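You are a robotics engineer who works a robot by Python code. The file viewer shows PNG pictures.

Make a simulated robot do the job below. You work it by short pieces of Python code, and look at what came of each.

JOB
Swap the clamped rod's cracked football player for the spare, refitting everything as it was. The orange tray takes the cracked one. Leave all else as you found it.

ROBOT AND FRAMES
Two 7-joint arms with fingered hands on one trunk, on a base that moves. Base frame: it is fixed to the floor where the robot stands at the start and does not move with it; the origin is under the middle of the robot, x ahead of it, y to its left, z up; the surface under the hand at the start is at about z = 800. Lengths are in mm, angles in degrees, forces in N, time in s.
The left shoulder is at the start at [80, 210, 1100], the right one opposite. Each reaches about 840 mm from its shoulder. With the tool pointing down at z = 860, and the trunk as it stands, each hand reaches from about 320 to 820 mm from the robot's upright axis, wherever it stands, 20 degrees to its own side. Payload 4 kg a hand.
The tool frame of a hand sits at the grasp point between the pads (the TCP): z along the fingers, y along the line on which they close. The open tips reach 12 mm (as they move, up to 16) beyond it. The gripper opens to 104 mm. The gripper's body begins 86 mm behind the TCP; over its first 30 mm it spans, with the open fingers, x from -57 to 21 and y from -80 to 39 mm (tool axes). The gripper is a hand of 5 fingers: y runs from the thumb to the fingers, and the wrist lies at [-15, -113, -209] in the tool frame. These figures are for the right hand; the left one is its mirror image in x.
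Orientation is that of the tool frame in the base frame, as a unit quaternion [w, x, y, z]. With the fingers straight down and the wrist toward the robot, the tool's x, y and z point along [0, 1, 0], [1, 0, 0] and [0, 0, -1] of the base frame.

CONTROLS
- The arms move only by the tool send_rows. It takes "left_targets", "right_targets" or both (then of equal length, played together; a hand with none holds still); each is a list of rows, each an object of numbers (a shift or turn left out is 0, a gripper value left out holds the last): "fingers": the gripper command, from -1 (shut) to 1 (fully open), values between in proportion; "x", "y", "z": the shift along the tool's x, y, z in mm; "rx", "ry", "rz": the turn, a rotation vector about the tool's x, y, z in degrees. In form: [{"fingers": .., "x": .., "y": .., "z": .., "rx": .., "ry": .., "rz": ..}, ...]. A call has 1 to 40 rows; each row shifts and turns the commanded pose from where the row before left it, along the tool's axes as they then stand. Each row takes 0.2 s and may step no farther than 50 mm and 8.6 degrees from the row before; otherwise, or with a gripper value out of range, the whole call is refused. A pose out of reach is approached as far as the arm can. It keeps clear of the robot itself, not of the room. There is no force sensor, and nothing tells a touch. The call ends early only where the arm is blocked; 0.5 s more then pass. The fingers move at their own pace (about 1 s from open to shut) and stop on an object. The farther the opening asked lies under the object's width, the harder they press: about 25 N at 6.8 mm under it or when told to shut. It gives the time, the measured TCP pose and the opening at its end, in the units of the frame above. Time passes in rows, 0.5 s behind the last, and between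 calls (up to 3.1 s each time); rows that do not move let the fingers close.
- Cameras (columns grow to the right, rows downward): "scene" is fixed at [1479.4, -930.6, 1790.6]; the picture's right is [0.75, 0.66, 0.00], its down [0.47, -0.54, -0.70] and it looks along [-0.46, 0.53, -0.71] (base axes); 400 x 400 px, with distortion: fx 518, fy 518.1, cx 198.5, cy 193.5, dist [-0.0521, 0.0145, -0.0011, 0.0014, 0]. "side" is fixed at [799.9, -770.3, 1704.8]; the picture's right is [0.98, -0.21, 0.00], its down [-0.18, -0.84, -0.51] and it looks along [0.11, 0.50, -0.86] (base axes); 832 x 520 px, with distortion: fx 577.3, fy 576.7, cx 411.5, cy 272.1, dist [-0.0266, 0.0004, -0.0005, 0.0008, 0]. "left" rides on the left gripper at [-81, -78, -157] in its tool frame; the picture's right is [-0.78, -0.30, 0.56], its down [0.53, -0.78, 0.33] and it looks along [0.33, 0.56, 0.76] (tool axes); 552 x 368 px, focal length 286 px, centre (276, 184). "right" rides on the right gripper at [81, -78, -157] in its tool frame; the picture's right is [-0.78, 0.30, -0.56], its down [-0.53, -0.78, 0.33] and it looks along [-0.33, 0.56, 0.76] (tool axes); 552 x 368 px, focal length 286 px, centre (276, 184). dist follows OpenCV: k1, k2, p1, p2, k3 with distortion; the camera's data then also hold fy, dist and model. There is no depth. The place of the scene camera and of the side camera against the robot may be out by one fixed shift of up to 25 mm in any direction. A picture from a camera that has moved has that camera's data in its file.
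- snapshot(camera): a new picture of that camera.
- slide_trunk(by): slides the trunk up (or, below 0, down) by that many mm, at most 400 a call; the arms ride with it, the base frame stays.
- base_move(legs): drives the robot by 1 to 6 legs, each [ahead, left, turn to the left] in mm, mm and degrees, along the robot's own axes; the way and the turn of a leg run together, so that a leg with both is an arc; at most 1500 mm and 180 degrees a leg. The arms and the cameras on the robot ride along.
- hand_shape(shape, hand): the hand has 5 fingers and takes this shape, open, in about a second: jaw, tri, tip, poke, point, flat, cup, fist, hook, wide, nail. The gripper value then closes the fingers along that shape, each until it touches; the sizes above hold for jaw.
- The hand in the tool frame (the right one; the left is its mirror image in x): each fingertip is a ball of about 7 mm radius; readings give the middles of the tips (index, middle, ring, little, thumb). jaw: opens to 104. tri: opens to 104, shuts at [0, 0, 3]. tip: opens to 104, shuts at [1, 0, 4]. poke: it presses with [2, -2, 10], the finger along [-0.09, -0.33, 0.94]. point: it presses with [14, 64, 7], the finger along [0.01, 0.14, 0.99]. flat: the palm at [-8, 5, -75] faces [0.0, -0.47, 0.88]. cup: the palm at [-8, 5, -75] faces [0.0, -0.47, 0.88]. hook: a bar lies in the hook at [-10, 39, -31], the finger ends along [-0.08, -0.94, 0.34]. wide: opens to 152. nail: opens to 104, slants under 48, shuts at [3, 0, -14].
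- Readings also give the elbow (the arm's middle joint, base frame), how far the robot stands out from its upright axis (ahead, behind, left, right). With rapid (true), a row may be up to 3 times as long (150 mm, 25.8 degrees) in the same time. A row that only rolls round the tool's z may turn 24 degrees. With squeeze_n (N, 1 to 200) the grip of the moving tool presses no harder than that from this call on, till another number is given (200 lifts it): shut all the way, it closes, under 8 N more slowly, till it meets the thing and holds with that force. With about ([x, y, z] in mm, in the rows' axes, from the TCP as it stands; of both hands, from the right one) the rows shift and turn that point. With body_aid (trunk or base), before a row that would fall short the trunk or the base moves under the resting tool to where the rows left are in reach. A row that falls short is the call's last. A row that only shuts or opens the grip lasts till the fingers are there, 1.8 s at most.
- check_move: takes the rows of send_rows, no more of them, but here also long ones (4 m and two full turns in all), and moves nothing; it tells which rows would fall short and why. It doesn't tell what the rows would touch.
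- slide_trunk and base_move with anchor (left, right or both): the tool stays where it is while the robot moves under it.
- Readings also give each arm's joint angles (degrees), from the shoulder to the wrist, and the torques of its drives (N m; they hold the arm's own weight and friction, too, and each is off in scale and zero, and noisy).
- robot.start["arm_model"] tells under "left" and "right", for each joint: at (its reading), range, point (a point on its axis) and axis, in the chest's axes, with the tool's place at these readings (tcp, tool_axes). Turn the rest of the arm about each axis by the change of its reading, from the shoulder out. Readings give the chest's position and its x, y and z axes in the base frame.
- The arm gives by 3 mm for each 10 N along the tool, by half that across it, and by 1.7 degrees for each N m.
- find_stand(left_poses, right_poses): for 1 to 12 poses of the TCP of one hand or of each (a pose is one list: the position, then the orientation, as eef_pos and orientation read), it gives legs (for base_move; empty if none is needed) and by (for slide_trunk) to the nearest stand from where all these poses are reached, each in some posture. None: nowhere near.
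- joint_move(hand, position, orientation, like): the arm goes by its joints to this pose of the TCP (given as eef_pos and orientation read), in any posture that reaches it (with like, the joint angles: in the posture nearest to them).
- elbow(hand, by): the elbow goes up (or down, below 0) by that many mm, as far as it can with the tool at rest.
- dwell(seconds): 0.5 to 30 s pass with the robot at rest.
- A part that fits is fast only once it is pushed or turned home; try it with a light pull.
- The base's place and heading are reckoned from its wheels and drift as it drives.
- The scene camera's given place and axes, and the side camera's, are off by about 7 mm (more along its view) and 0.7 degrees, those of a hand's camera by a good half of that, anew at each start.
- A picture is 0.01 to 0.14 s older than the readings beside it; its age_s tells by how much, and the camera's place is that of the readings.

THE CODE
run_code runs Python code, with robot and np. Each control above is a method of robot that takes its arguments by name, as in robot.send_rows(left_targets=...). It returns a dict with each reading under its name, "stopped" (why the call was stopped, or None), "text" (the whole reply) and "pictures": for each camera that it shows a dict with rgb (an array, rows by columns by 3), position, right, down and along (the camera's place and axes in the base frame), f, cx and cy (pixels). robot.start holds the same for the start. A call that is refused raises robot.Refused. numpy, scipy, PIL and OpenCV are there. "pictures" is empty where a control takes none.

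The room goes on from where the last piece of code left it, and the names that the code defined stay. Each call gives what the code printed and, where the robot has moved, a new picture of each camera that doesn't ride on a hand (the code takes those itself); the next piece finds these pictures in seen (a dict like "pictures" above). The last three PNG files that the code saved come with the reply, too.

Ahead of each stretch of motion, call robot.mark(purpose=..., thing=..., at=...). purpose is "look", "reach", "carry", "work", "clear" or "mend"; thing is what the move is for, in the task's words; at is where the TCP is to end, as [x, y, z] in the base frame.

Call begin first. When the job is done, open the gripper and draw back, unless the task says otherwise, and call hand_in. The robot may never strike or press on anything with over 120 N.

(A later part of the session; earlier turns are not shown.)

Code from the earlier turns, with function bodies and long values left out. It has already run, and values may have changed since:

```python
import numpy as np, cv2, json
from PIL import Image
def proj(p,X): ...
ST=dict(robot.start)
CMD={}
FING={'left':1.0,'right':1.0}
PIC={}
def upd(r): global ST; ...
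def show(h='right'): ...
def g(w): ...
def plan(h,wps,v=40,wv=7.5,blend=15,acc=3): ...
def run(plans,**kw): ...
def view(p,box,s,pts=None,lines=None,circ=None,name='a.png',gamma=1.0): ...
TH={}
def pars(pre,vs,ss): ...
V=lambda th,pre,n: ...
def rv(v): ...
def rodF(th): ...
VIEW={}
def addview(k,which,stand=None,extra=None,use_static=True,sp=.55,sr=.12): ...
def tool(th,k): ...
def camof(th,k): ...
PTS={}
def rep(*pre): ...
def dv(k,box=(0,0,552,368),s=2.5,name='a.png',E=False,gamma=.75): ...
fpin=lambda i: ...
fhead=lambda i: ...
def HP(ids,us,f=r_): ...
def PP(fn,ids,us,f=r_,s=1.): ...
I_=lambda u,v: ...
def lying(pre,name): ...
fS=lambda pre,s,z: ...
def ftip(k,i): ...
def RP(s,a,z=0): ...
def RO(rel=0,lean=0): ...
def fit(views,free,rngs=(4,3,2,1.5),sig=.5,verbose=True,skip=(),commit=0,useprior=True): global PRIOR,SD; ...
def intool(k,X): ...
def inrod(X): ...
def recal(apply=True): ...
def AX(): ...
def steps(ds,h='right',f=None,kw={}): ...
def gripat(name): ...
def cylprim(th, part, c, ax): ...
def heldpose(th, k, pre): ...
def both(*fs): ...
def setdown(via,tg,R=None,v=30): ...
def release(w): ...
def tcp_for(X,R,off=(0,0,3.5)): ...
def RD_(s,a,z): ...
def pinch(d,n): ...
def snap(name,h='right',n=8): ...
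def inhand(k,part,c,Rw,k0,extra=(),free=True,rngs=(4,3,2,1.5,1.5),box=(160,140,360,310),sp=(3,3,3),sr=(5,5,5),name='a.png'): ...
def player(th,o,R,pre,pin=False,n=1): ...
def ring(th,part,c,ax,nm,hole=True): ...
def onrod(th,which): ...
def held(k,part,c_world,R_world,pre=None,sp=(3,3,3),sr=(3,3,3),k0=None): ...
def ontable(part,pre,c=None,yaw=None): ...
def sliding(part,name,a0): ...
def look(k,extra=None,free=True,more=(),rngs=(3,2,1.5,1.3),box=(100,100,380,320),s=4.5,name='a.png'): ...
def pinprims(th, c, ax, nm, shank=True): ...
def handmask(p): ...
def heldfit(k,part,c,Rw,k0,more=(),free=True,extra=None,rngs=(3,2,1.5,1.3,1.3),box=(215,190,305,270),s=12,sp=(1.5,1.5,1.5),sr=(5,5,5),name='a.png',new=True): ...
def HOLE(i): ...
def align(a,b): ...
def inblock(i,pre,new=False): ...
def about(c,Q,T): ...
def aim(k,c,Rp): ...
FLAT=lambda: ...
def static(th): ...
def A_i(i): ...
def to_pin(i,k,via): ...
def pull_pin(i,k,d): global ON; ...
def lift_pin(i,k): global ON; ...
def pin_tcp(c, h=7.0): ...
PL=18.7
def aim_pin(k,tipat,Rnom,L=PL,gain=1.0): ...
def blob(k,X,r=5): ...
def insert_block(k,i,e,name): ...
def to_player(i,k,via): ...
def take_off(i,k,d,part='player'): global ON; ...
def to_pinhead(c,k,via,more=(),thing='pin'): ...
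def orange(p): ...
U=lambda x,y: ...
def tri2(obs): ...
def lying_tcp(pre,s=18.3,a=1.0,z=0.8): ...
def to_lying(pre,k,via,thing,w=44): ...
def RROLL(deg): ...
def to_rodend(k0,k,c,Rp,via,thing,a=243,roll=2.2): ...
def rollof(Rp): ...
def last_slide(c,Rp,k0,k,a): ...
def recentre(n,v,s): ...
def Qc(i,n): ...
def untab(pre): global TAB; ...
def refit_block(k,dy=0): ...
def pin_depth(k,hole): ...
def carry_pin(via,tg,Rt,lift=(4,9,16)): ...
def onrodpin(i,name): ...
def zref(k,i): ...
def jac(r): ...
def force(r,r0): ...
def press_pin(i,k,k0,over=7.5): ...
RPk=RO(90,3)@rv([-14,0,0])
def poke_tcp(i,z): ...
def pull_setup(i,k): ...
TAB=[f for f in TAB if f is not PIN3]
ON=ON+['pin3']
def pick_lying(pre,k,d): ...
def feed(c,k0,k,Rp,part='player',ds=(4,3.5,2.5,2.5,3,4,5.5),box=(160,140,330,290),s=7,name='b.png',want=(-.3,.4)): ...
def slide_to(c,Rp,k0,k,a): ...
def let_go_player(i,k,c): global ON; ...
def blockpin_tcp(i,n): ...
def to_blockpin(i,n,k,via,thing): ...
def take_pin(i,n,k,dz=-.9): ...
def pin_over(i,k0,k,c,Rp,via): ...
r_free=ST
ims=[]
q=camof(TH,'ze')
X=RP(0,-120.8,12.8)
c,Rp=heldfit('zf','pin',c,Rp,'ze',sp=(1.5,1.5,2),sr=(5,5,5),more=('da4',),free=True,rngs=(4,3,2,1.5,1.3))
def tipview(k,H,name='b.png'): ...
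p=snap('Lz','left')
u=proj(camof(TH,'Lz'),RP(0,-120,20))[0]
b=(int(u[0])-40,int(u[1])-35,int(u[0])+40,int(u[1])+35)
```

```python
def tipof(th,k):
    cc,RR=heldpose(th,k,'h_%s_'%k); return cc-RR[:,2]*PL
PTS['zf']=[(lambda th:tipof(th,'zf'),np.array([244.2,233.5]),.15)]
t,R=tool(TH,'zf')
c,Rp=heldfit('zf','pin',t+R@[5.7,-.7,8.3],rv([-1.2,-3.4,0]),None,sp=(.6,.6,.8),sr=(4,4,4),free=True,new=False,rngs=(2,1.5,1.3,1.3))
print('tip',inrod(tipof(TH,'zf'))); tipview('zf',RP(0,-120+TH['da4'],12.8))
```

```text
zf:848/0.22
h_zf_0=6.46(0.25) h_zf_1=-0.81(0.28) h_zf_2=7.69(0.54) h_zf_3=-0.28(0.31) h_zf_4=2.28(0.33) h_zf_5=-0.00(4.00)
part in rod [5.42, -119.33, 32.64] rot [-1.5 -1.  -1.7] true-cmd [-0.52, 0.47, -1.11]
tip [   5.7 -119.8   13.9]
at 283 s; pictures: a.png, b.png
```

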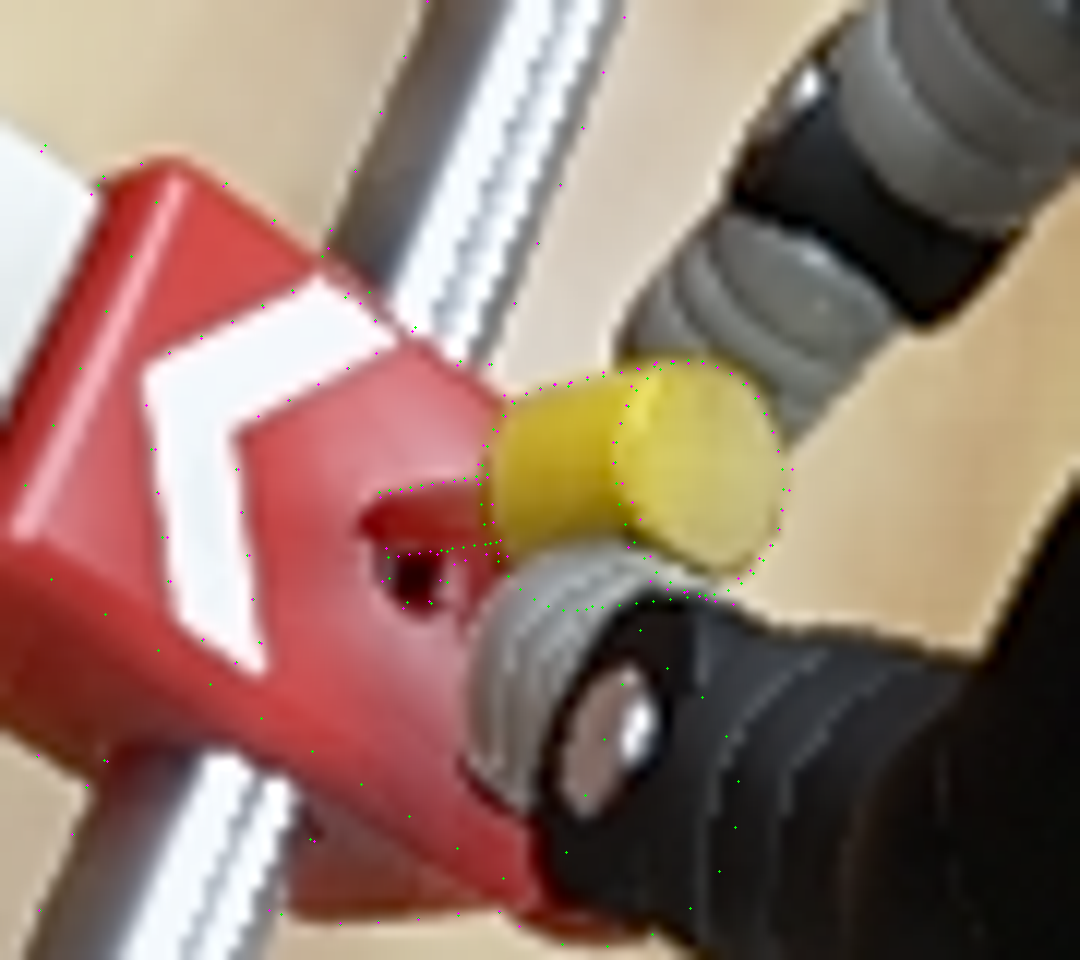

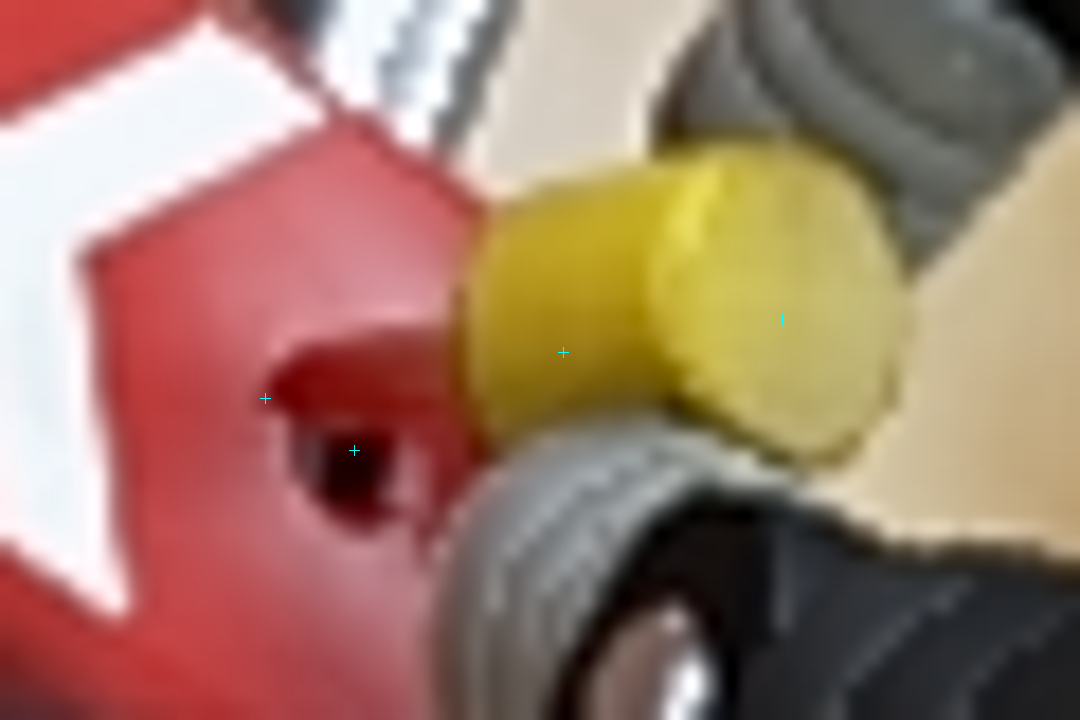

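```python
steps([RD_(-1.5,-.2,1.2),RD_(-3,-.45,0),RD_(-1.2,-.2,0)])
PTS['zg']=[(lambda th:tipof(th,'zg'),np.array([244.2,233.5]),.3)]
c,Rp=heldfit('zg','pin',c,Rp,'zf',sp=(.25,.25,.25),sr=(1,1,1),more=('da4',),free=True)
print('tip',inrod(tipof(TH,'zg'))); tipview('zg',RP(0,-120+TH['da4'],12.8))
```

```text
t 283.9 right pos [ 895.1 -124.3  900.8] err [-0.1 -0.6 -2.8] rot err [-0.14, 0.2, 0.14] w 10.9
   q [9.8, 48.9, -73.5, 85.3, 46.8, -60.3, -16.0] elbow [956.4, 285.2, 1048.0] chest [1304.5, 93.3, 1250.2]
   tips [[1.0, 11.1, 4.1], [-7.7, -1.7, -58.6], [-25.1, -4.2, -65.9], [-36.0, -6.3, -70.1], [1.5, -12.7, 2.5]] tq [-0.3, 10.49, 3.97, 5.07, 0.07, 0.92, 0.24]
zg:846/0.21
da4=-0.85(0.09) h_zg_0=6.02(0.11) h_zg_1=-1.07(0.12) h_zg_2=7.67(0.21) h_zg_3=0.07(0.38) h_zg_4=-0.83(0.41) h_zg_5=0.00(1.00)
part in rod [-0.89, -119.29, 33.6] rot [-1.4 -1.9 -1.7] true-cmd [-0.7, 1.09, -1.44]
tip [  -0.3 -119.8   14.9]
at 284 s; pictures: scene, side, a.png, b.png
```

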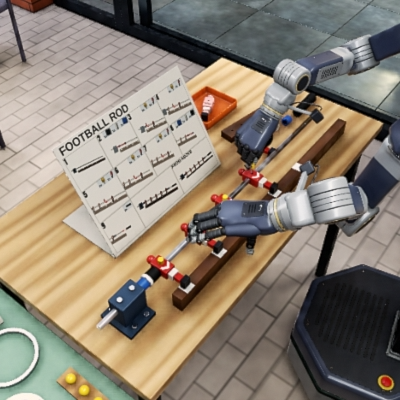

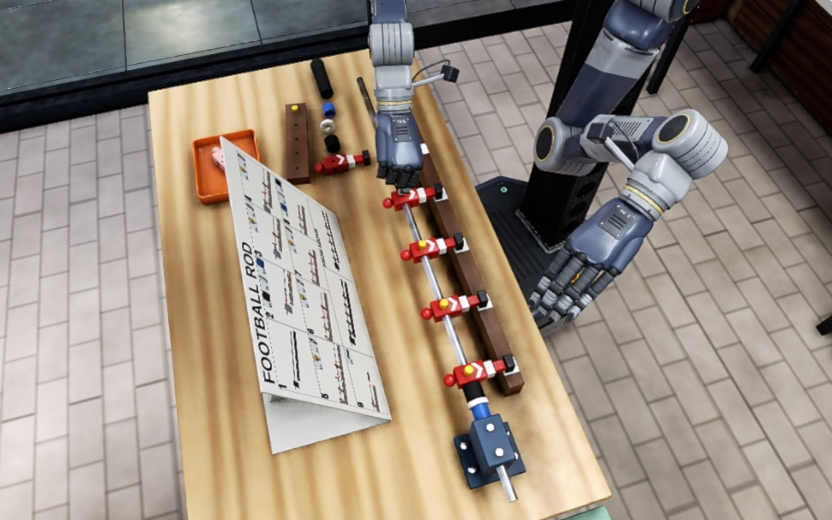

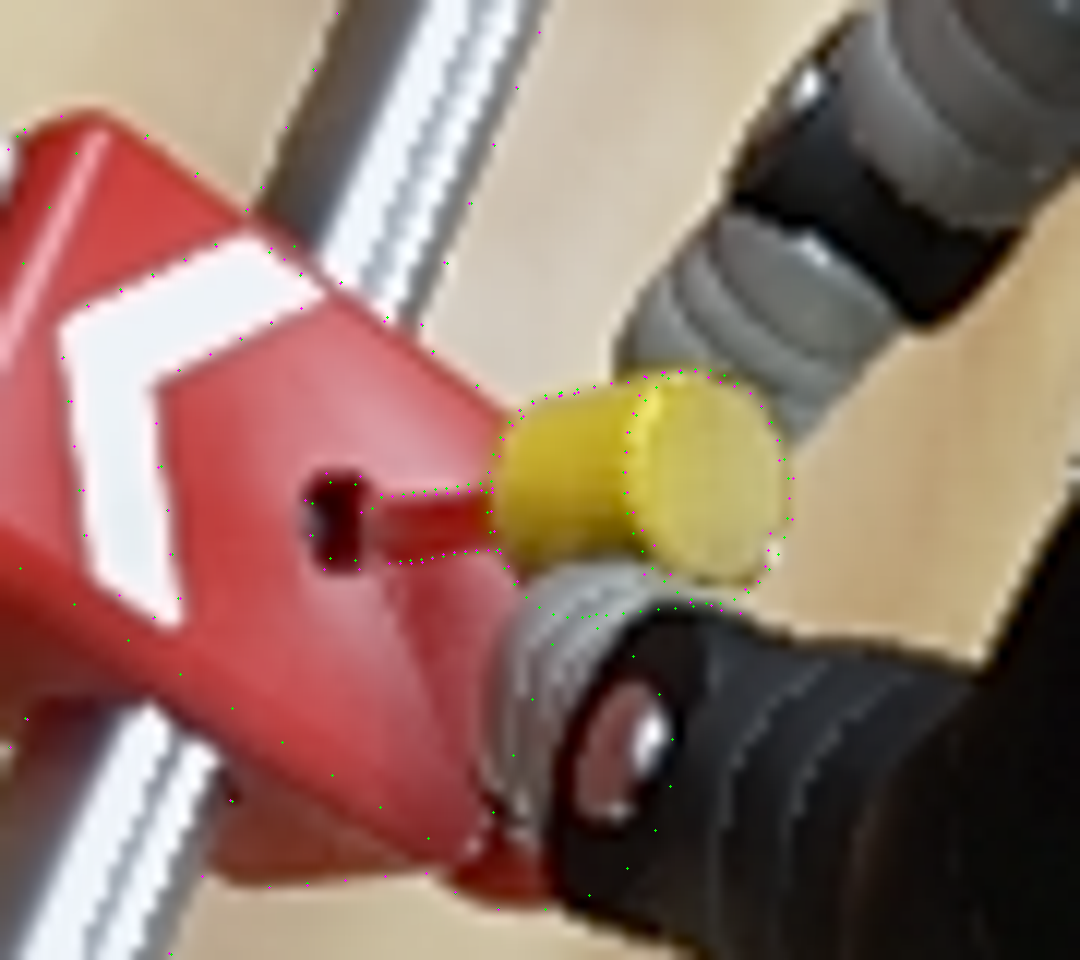

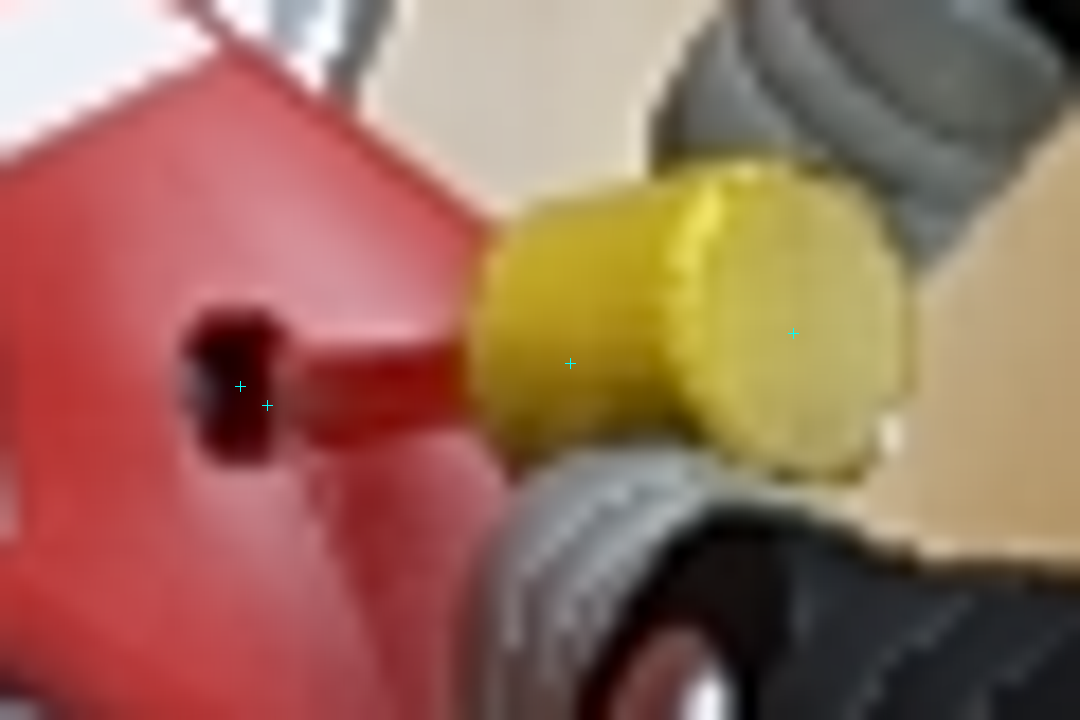

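```python
r_free=ST
steps([RD_(.3,-.7,-.6),[0,0,-1.4],[0,0,-1.6],[0,0,-1.6]]); force(ST,r_free)
c,Rp=heldfit('zh','pin',c,Rp,'zg',sp=(.5,.5,.5),sr=(2,2,2),more=('da4',),free=True)
print('tip',inrod(tipof(TH,'zh'))); tipview('zh',RP(0,-120+TH['da4'],12.8))
```

```text
t 285.0 right pos [ 894.5 -126.   896.8] err [-1.  -1.6 -1.6] rot err [-0.14, 0.2, 0.14] w 10.9
   q [9.5, 48.5, -73.6, 84.6, 46.6, -59.6, -16.3] elbow [956.4, 283.4, 1047.7] chest [1304.6, 93.3, 1250.2]
   tips [[1.0, 11.1, 4.1], [-7.7, -1.7, -58.6], [-25.1, -4.2, -65.9], [-36.0, -6.3, -70.1], [1.5, -12.7, 2.5]] tq [0.2, 10.08, 4.21, 4.15, 0.05, 1.02, 0.2]
force on hand (s,a,z) [1.1 1.2 2. ]
zh:841/0.21
da4=-0.74(0.09) h_zh_0=5.92(0.22) h_zh_1=-0.98(0.23) h_zh_2=7.69(0.39) h_zh_3=0.50(0.66) h_zh_4=-1.34(0.76) h_zh_5=0.00(2.00)
part in rod [-0.92, -120.58, 28.73] rot [-0.9 -3.2 -1.7] true-cmd [-0.92, 0.59, -1.11]
tip [   0.1 -120.9   10.1]
at 285 s; pictures: scene, side, a.png, b.png
```

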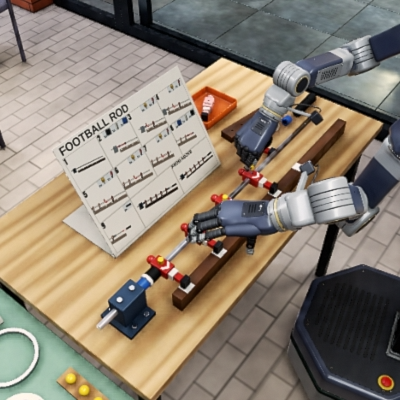

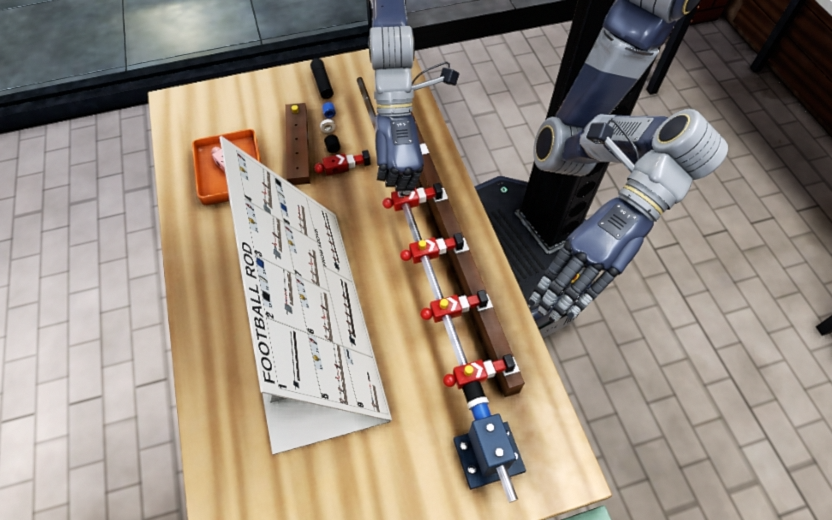

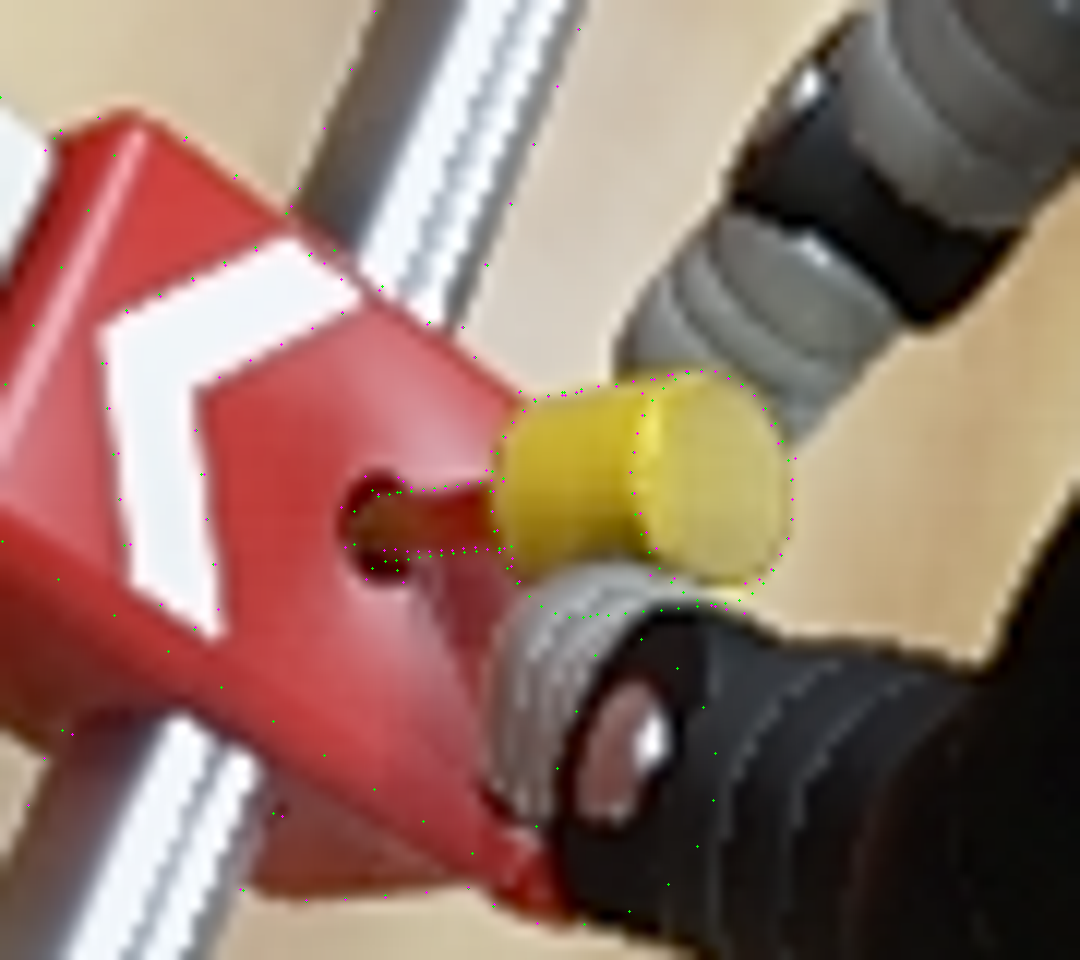

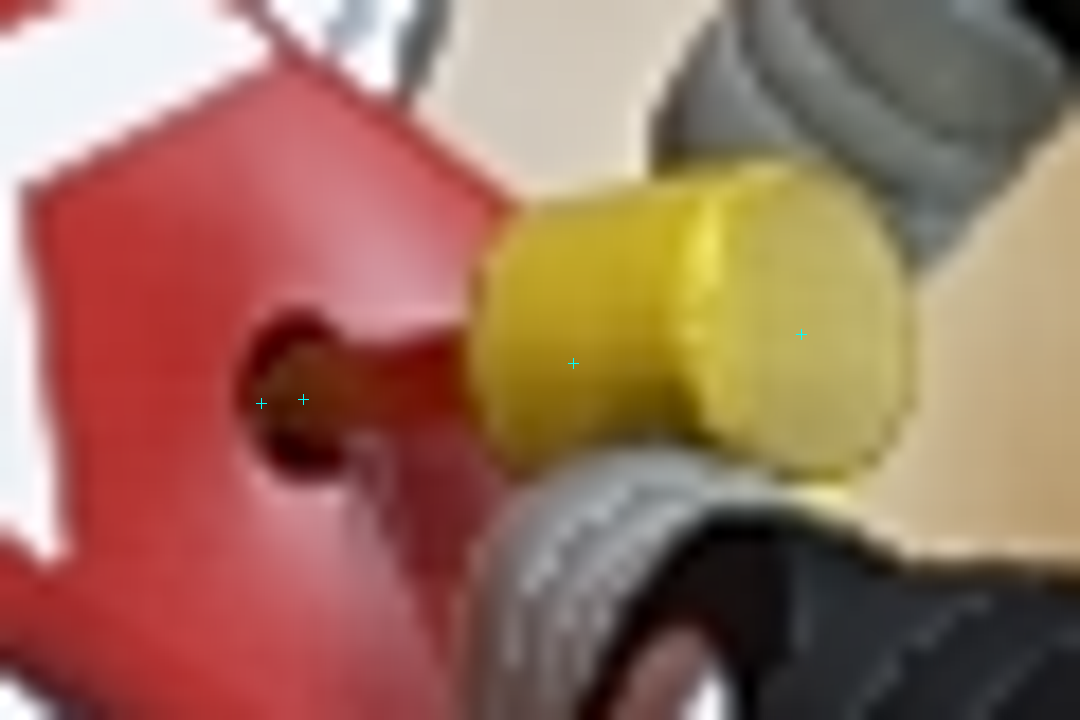

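```python
robot.mark(purpose='work',thing="player 4's pin: put it in and press it home",at=(CMD['right'][0]-[0,0,9]).tolist())
steps([RD_(.3,.25,-1.6),RD_(.2,.1,-1.8),[0,0,-2],[0,0,-1.8],[0,0,-1.3]]); force(ST,r_free)
c,Rp=heldfit('zi','pin',c,Rp,'zh',sp=(1,1,1),sr=(3,3,3),more=('da4',),free=False)
print('tip',inrod(tipof(TH,'zi')))
```

```text
t 286.5 right pos [ 894.1 -126.   888.6] err [-1.9 -2.  -1.3] rot err [-0.26, 0.09, 0.04] w 9.3
   q [9.8, 47.5, -74.0, 84.0, 46.1, -58.5, -16.9] elbow [958.6, 286.2, 1040.9] chest [1304.6, 93.3, 1250.1]
   tips [[1.0, 11.1, 4.1], [-7.7, -1.7, -58.6], [-25.1, -4.2, -65.9], [-36.0, -6.3, -70.1], [0.5, -11.0, 1.6]] tq [-0.72, 9.04, 2.98, 4.28, -0.05, 0.48, 0.29]
force on hand (s,a,z) [-0.2  0.3  3.7]
zi:792/0.21
da4=-0.64(0.10) h_zi_0=5.15(0.38) h_zi_1=-0.09(0.43) h_zi_2=7.71(0.71) h_zi_3=1.33(1.48) h_zi_4=-0.71(1.34) h_zi_5=-0.01(3.00)
part in rod [-1.23, -120.94, 20.75] rot [ 0.3 -3.9 -1.6] true-cmd [-0.96, 0.77, -0.72]
tip [   0.  -120.9    2.1]
at 286 s; pictures: scene, side, a.png
```

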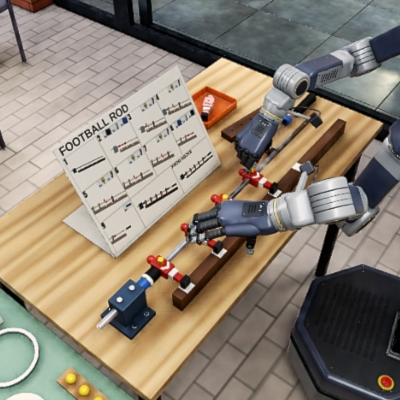

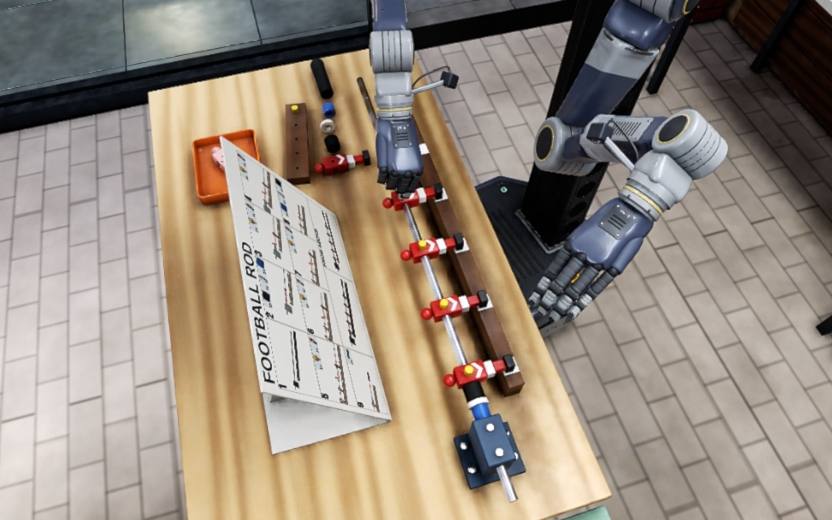

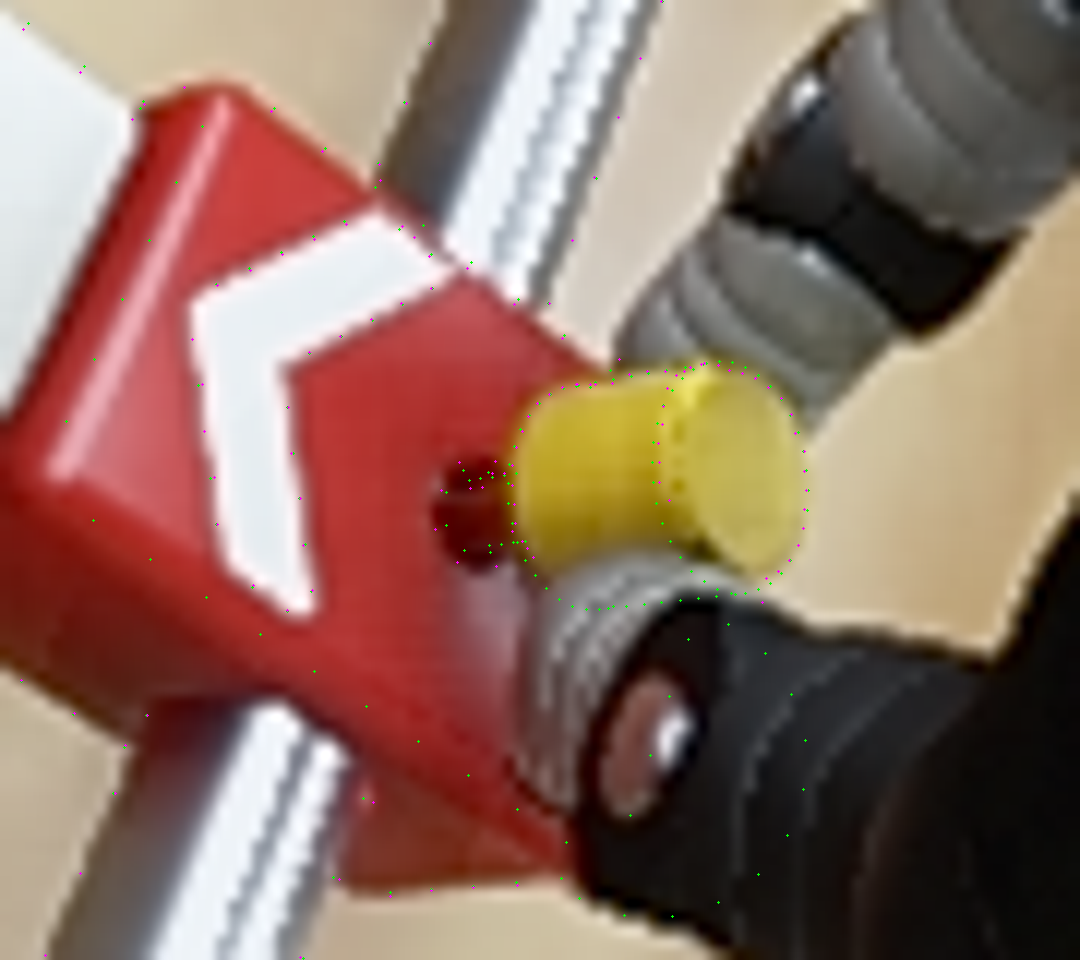

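```python
def poke_setup(i,k):
    global PINX
    p0,R0=CMD['right']; up=poke_tcp(i,27+22)+RD_(1.2,0,0)
    robot.mark(purpose='work',thing="player %d's pin: press it home"%i,at=poke_tcp(i,25).tolist())
    pre=[(p0,R0,g(13)),(p0,R0,g(24))]; f0=FING['right']; FING['right']=g(24)
    pl=plan('right',[(p0+[0,0,14],R0),(up,RPk)],v=14); FING['right']=f0
    run({'right':pre+pl}); show()
    PINX=onrodpin(i,'zp%d'%i); TAB.append(PINX); TH['zp%d'%i]=15.5
    look(k+'a',more=('zp%d'%i,'da%d'%i),rngs=(5,3,2,1.5,1.3),box=(180,150,340,290),s=7,name='b.png')
    if TH['zp%d'%i]>21: return
    upd(robot.hand_shape(shape='poke',hand='right')); FING['right']=1.0; show()
    look(k+'b',more=('zp%d'%i,),box=(180,150,340,290),s=7); t,R=tool(TH,k+'b'); e=inrod(t+R@[2,3.8,4.0]); print('index',e); return e
e=poke_setup(4,'zj')
```

```text
t 289.0 right pos [ 897.6 -122.2  916.3] err [-2.  -0.2 -2.9] rot err [0.02, -0.05, -0.16] w 23.2
   q [18.1, 42.3, -70.5, 87.0, 59.9, -53.1, -29.3] elbow [984.1, 313.3, 1021.7] chest [1304.5, 93.5, 1250.2]
   tips [[-0.6, 18.9, 4.0], [-9.0, -3.1, -47.1], [-24.7, -7.0, -56.2], [-36.3, -7.5, -62.7], [-0.4, -20.4, 3.6]] tq [-0.78, 9.91, 3.25, 5.11, 0.34, 0.89, 0.32]
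zja:849/0.26
zja pinch in rod [-2.05, -119.42, 54.34] true-cmd [-1.6, 1.27, -1.54] [0.05, 0.1, -0.18]
da4=-0.46(0.11) zp4=14.66(0.35)
t 290.6 right pos [ 897.8 -122.2  916.2] err [-1.8 -0.2 -3. ] rot err [0.24, 0.17, -0.31] w 0.0
   q [18.1, 42.3, -70.6, 87.0, 59.9, -53.2, -29.2] elbow [984.1, 313.3, 1021.7] chest [1304.6, 93.5, 1250.2]
   tips [[2.0, 6.0, 5.9], [-9.6, -3.7, -40.1], [-25.3, -7.9, -50.9], [-38.5, -9.6, -55.1], [10.4, 1.0, -39.3]] tq [-0.55, 9.11, 3.6, 5.33, 0.29, 1.02, 0.21]
zjb:883/0.27
zjb pinch in rod [-1.77, -119.54, 54.14] true-cmd [-1.31, 1.14, -1.75] [0.16, 0.15, -0.19]
zp4=12.33(0.26)
index [   0.2 -123.4   54.4]
at 291 s; pictures: scene, side, b.png, a.png
```

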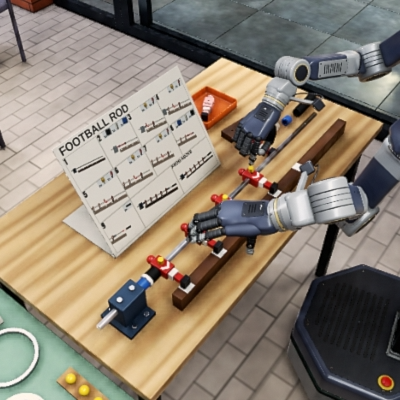

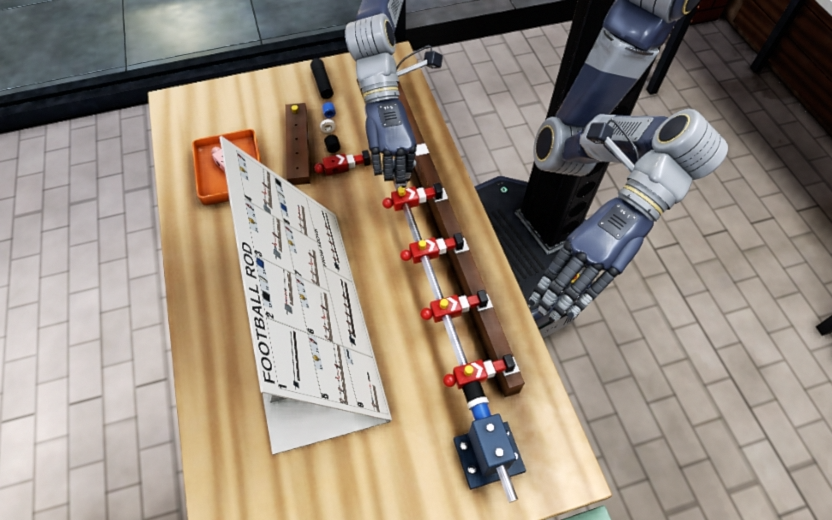

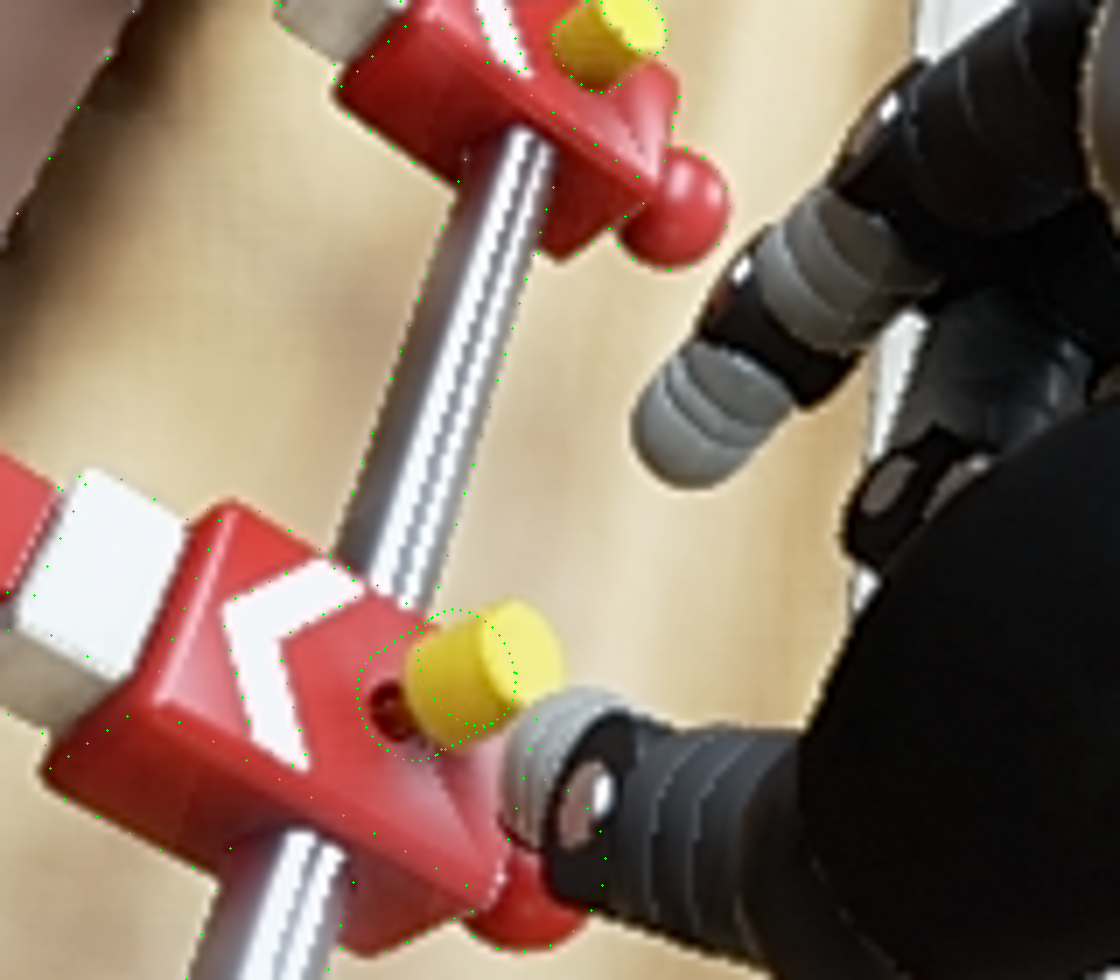

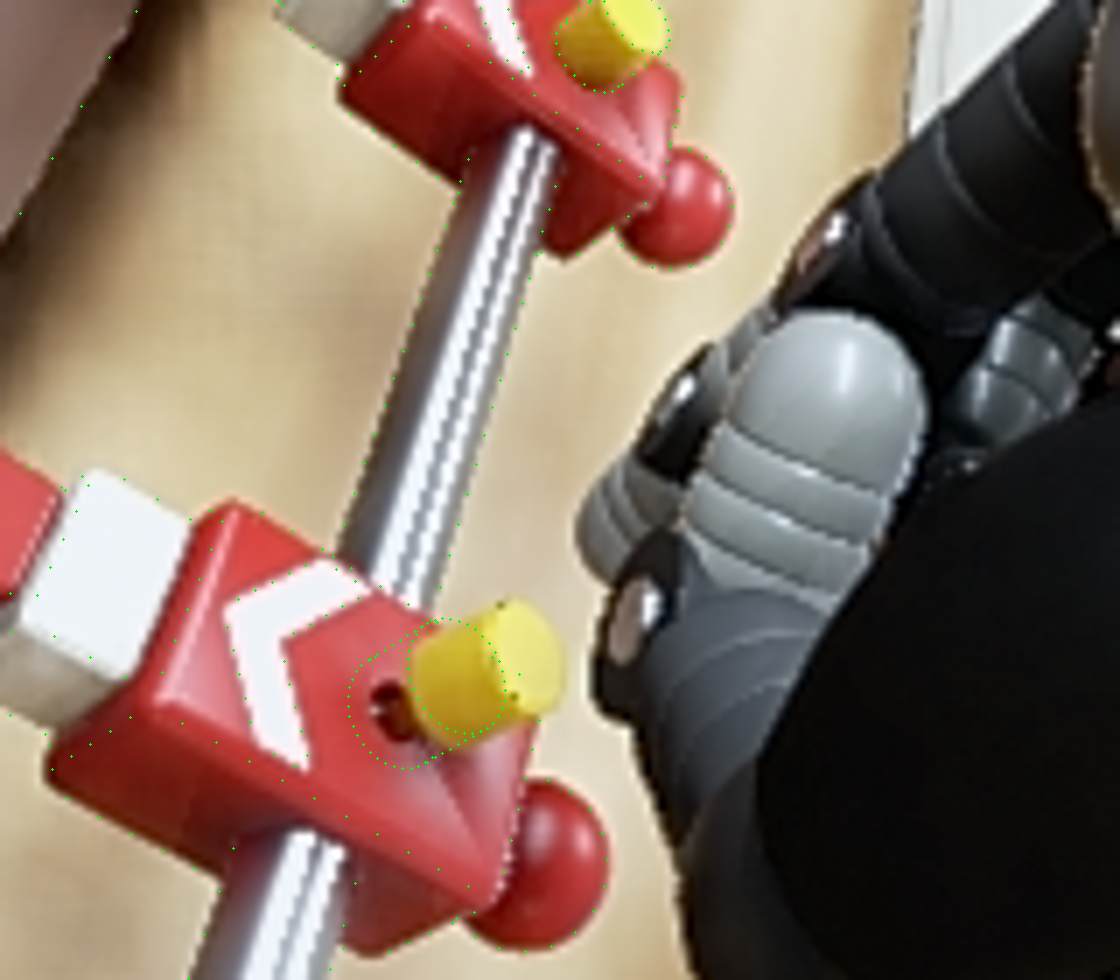

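```python
def freepin(i,pre,z0):
    pars(pre,[z0,0,0,0,0],[4,6,6,.25,.25])
    def f(th,k):
        O,Rr=rodF(th); x=V(th,pre,5); ax=Rr@rv([x[1],x[2],0])[:,2]
        h=O+Rr@[x[3],(i-5)*th['pitch']+th['da%d'%i]+x[4],12.8]
        return pinprims(th,h+ax*(x[0]-12.8),ax,'pin%d'%i,False)
    return f
TAB=[f for f in TAB if f is not PINX]
FP=freepin(4,'fp4_',21.); TH['fp4_2']=-4.
for k in('zja','zjb'): VIEW[k]['extra']=both(*TAB,FP)
fit(['zja','zjb'],['fp4_*'],rngs=(5,4,3,2,1.5,1.3)); rep('fp4_*')
dv('zjb',(220,220,280,270),18,E=True)
```

```text
zja:875/0.24 zjb:912/0.25
fp4_0=20.05(0.30) fp4_1=3.70(0.76) fp4_2=-9.78(0.69) fp4_3=-0.28(0.20) fp4_4=0.24(0.21)
at 291 s; pictures: a.png
```

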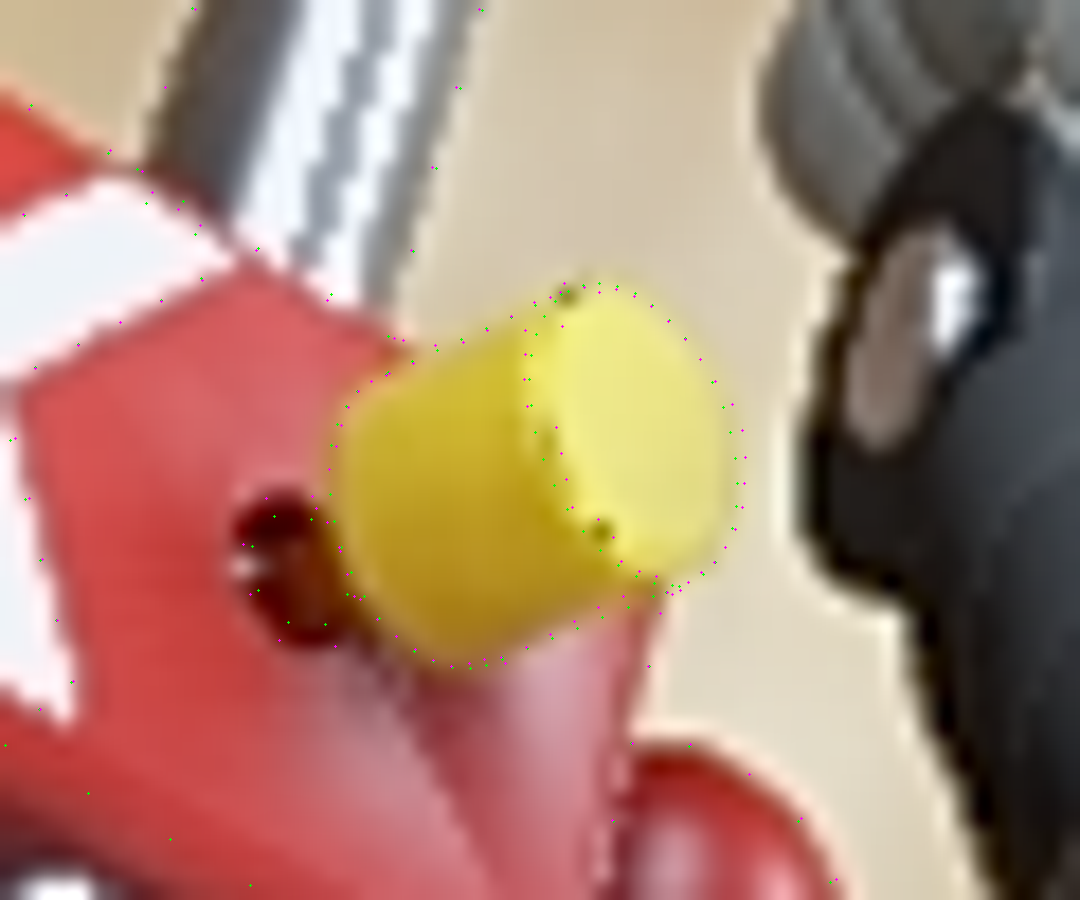

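```python
r_free=ST
steps([RD_(-1.2,0,-4),RD_(-1.2,0,-6),RD_(0,0,-4),RD_(0,0,-2),RD_(1.0,0,-1.6),RD_(1.0,0,-1.8),RD_(.6,0,-2)]); force(ST,r_free)
pars('fp4_',[16,0,-3,0,0],[4,6,6,.25,.25])
look('zk',extra=TAB+[FP],free=False,more=('fp4_*',),rngs=(5,4,3,2,1.5,1.3),box=(215,190,305,270),s=12)
```

```text
t 292.5 right pos [ 898.8 -122.4  900.3] err [-1.  -0.4  2.5] rot err [-0.33, 0.06, -0.17] w 0.0
   q [18.8, 41.0, -72.1, 85.4, 60.4, -50.6, -31.5] elbow [991.1, 315.8, 1020.5] chest [1304.3, 92.8, 1249.8]
   tips [[2.2, 0.8, 2.9], [-9.5, -3.5, -47.2], [-24.7, -7.1, -55.2], [-38.2, -8.4, -60.3], [6.4, -3.1, -41.5]] tq [-0.37, 6.72, 0.94, 2.12, -0.45, -0.52, 0.12]
force on hand (s,a,z) [-0.2 -1.2  9.5]
zk:866/0.27
zk pinch in rod [-1.66, -119.48, 37.45] true-cmd [-1.42, 1.22, 2.96] [-0.23, 0.06, -0.21]
fp4_0=16.87(0.50) fp4_1=0.43(1.33) fp4_2=-0.32(1.15) fp4_3=0.24(0.20) fp4_4=-0.17(0.23)
at 293 s; pictures: scene, side, a.png
```

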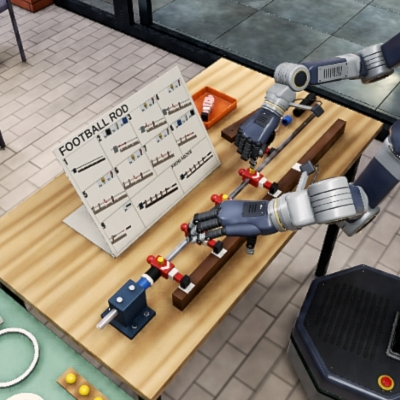

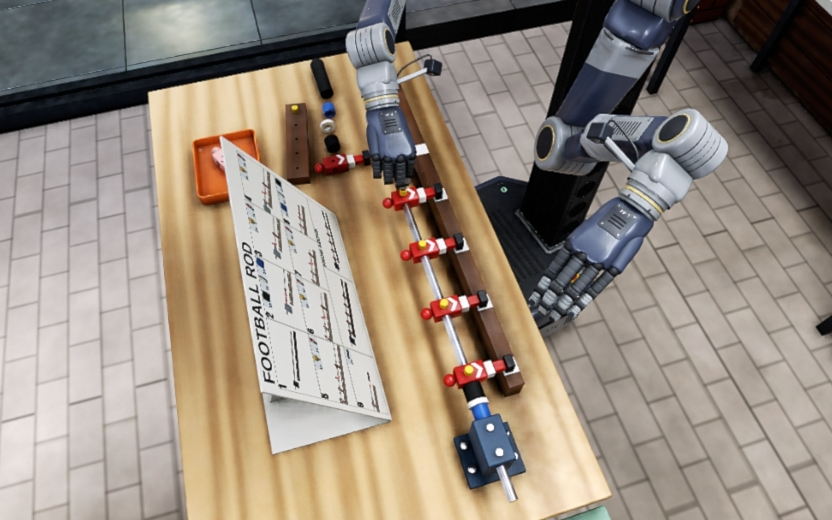

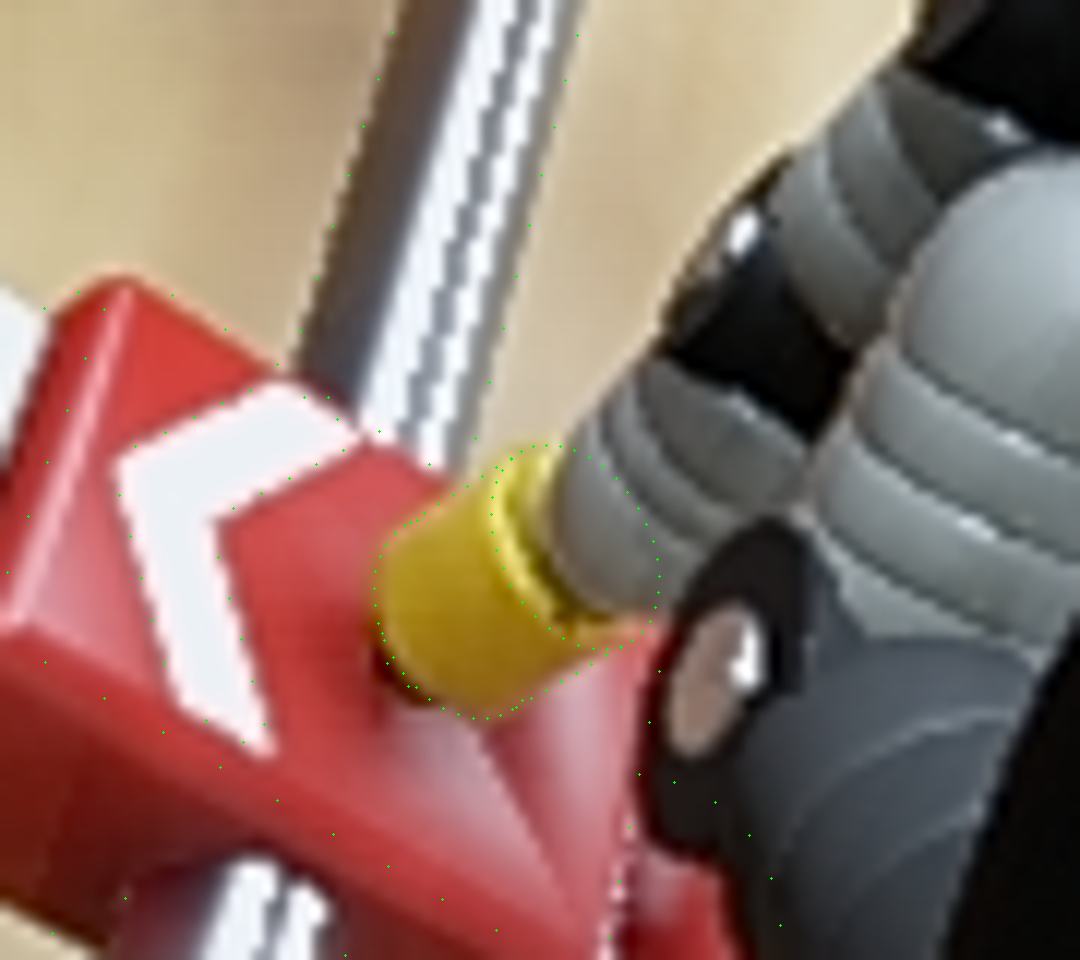

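```python
steps([[0,0,-2],[0,0,-2.5],[0,0,-2.5],[0,0,-2.5],[0,0,-2.2]]); force(ST,r_free)
PINX=onrodpin(4,'zp4'); TAB.append(PINX)
look('zl',free=False,more=('zp4',),box=(215,190,305,270),s=12)
```

```text
t 294.5 right pos [ 897.5 -123.   893.6] err [-2.3 -1.   7.5] rot err [-0.57, 0.03, -0.39] w 0.0
   q [18.6, 40.3, -72.2, 84.2, 60.7, -49.5, -32.7] elbow [995.7, 317.1, 1017.9] chest [1305.2, 93.9, 1249.9]
   tips [[4.3, -8.3, -0.8], [-9.5, -3.5, -47.2], [-24.7, -7.1, -55.2], [-38.2, -8.4, -60.3], [6.7, -4.2, -41.0]] tq [0.3, 5.28, -0.89, -1.35, -1.24, -1.85, -0.07]
force on hand (s,a,z) [ 0.6 -3.  17.6]
zl:828/0.26
zl pinch in rod [-1.05, -121.71, 31.05] true-cmd [-0.8, -1.0, 8.25] [-0.41, 0.12, -0.26]
zp4=11.30(0.20)
at 295 s; pictures: scene, side, a.png
```

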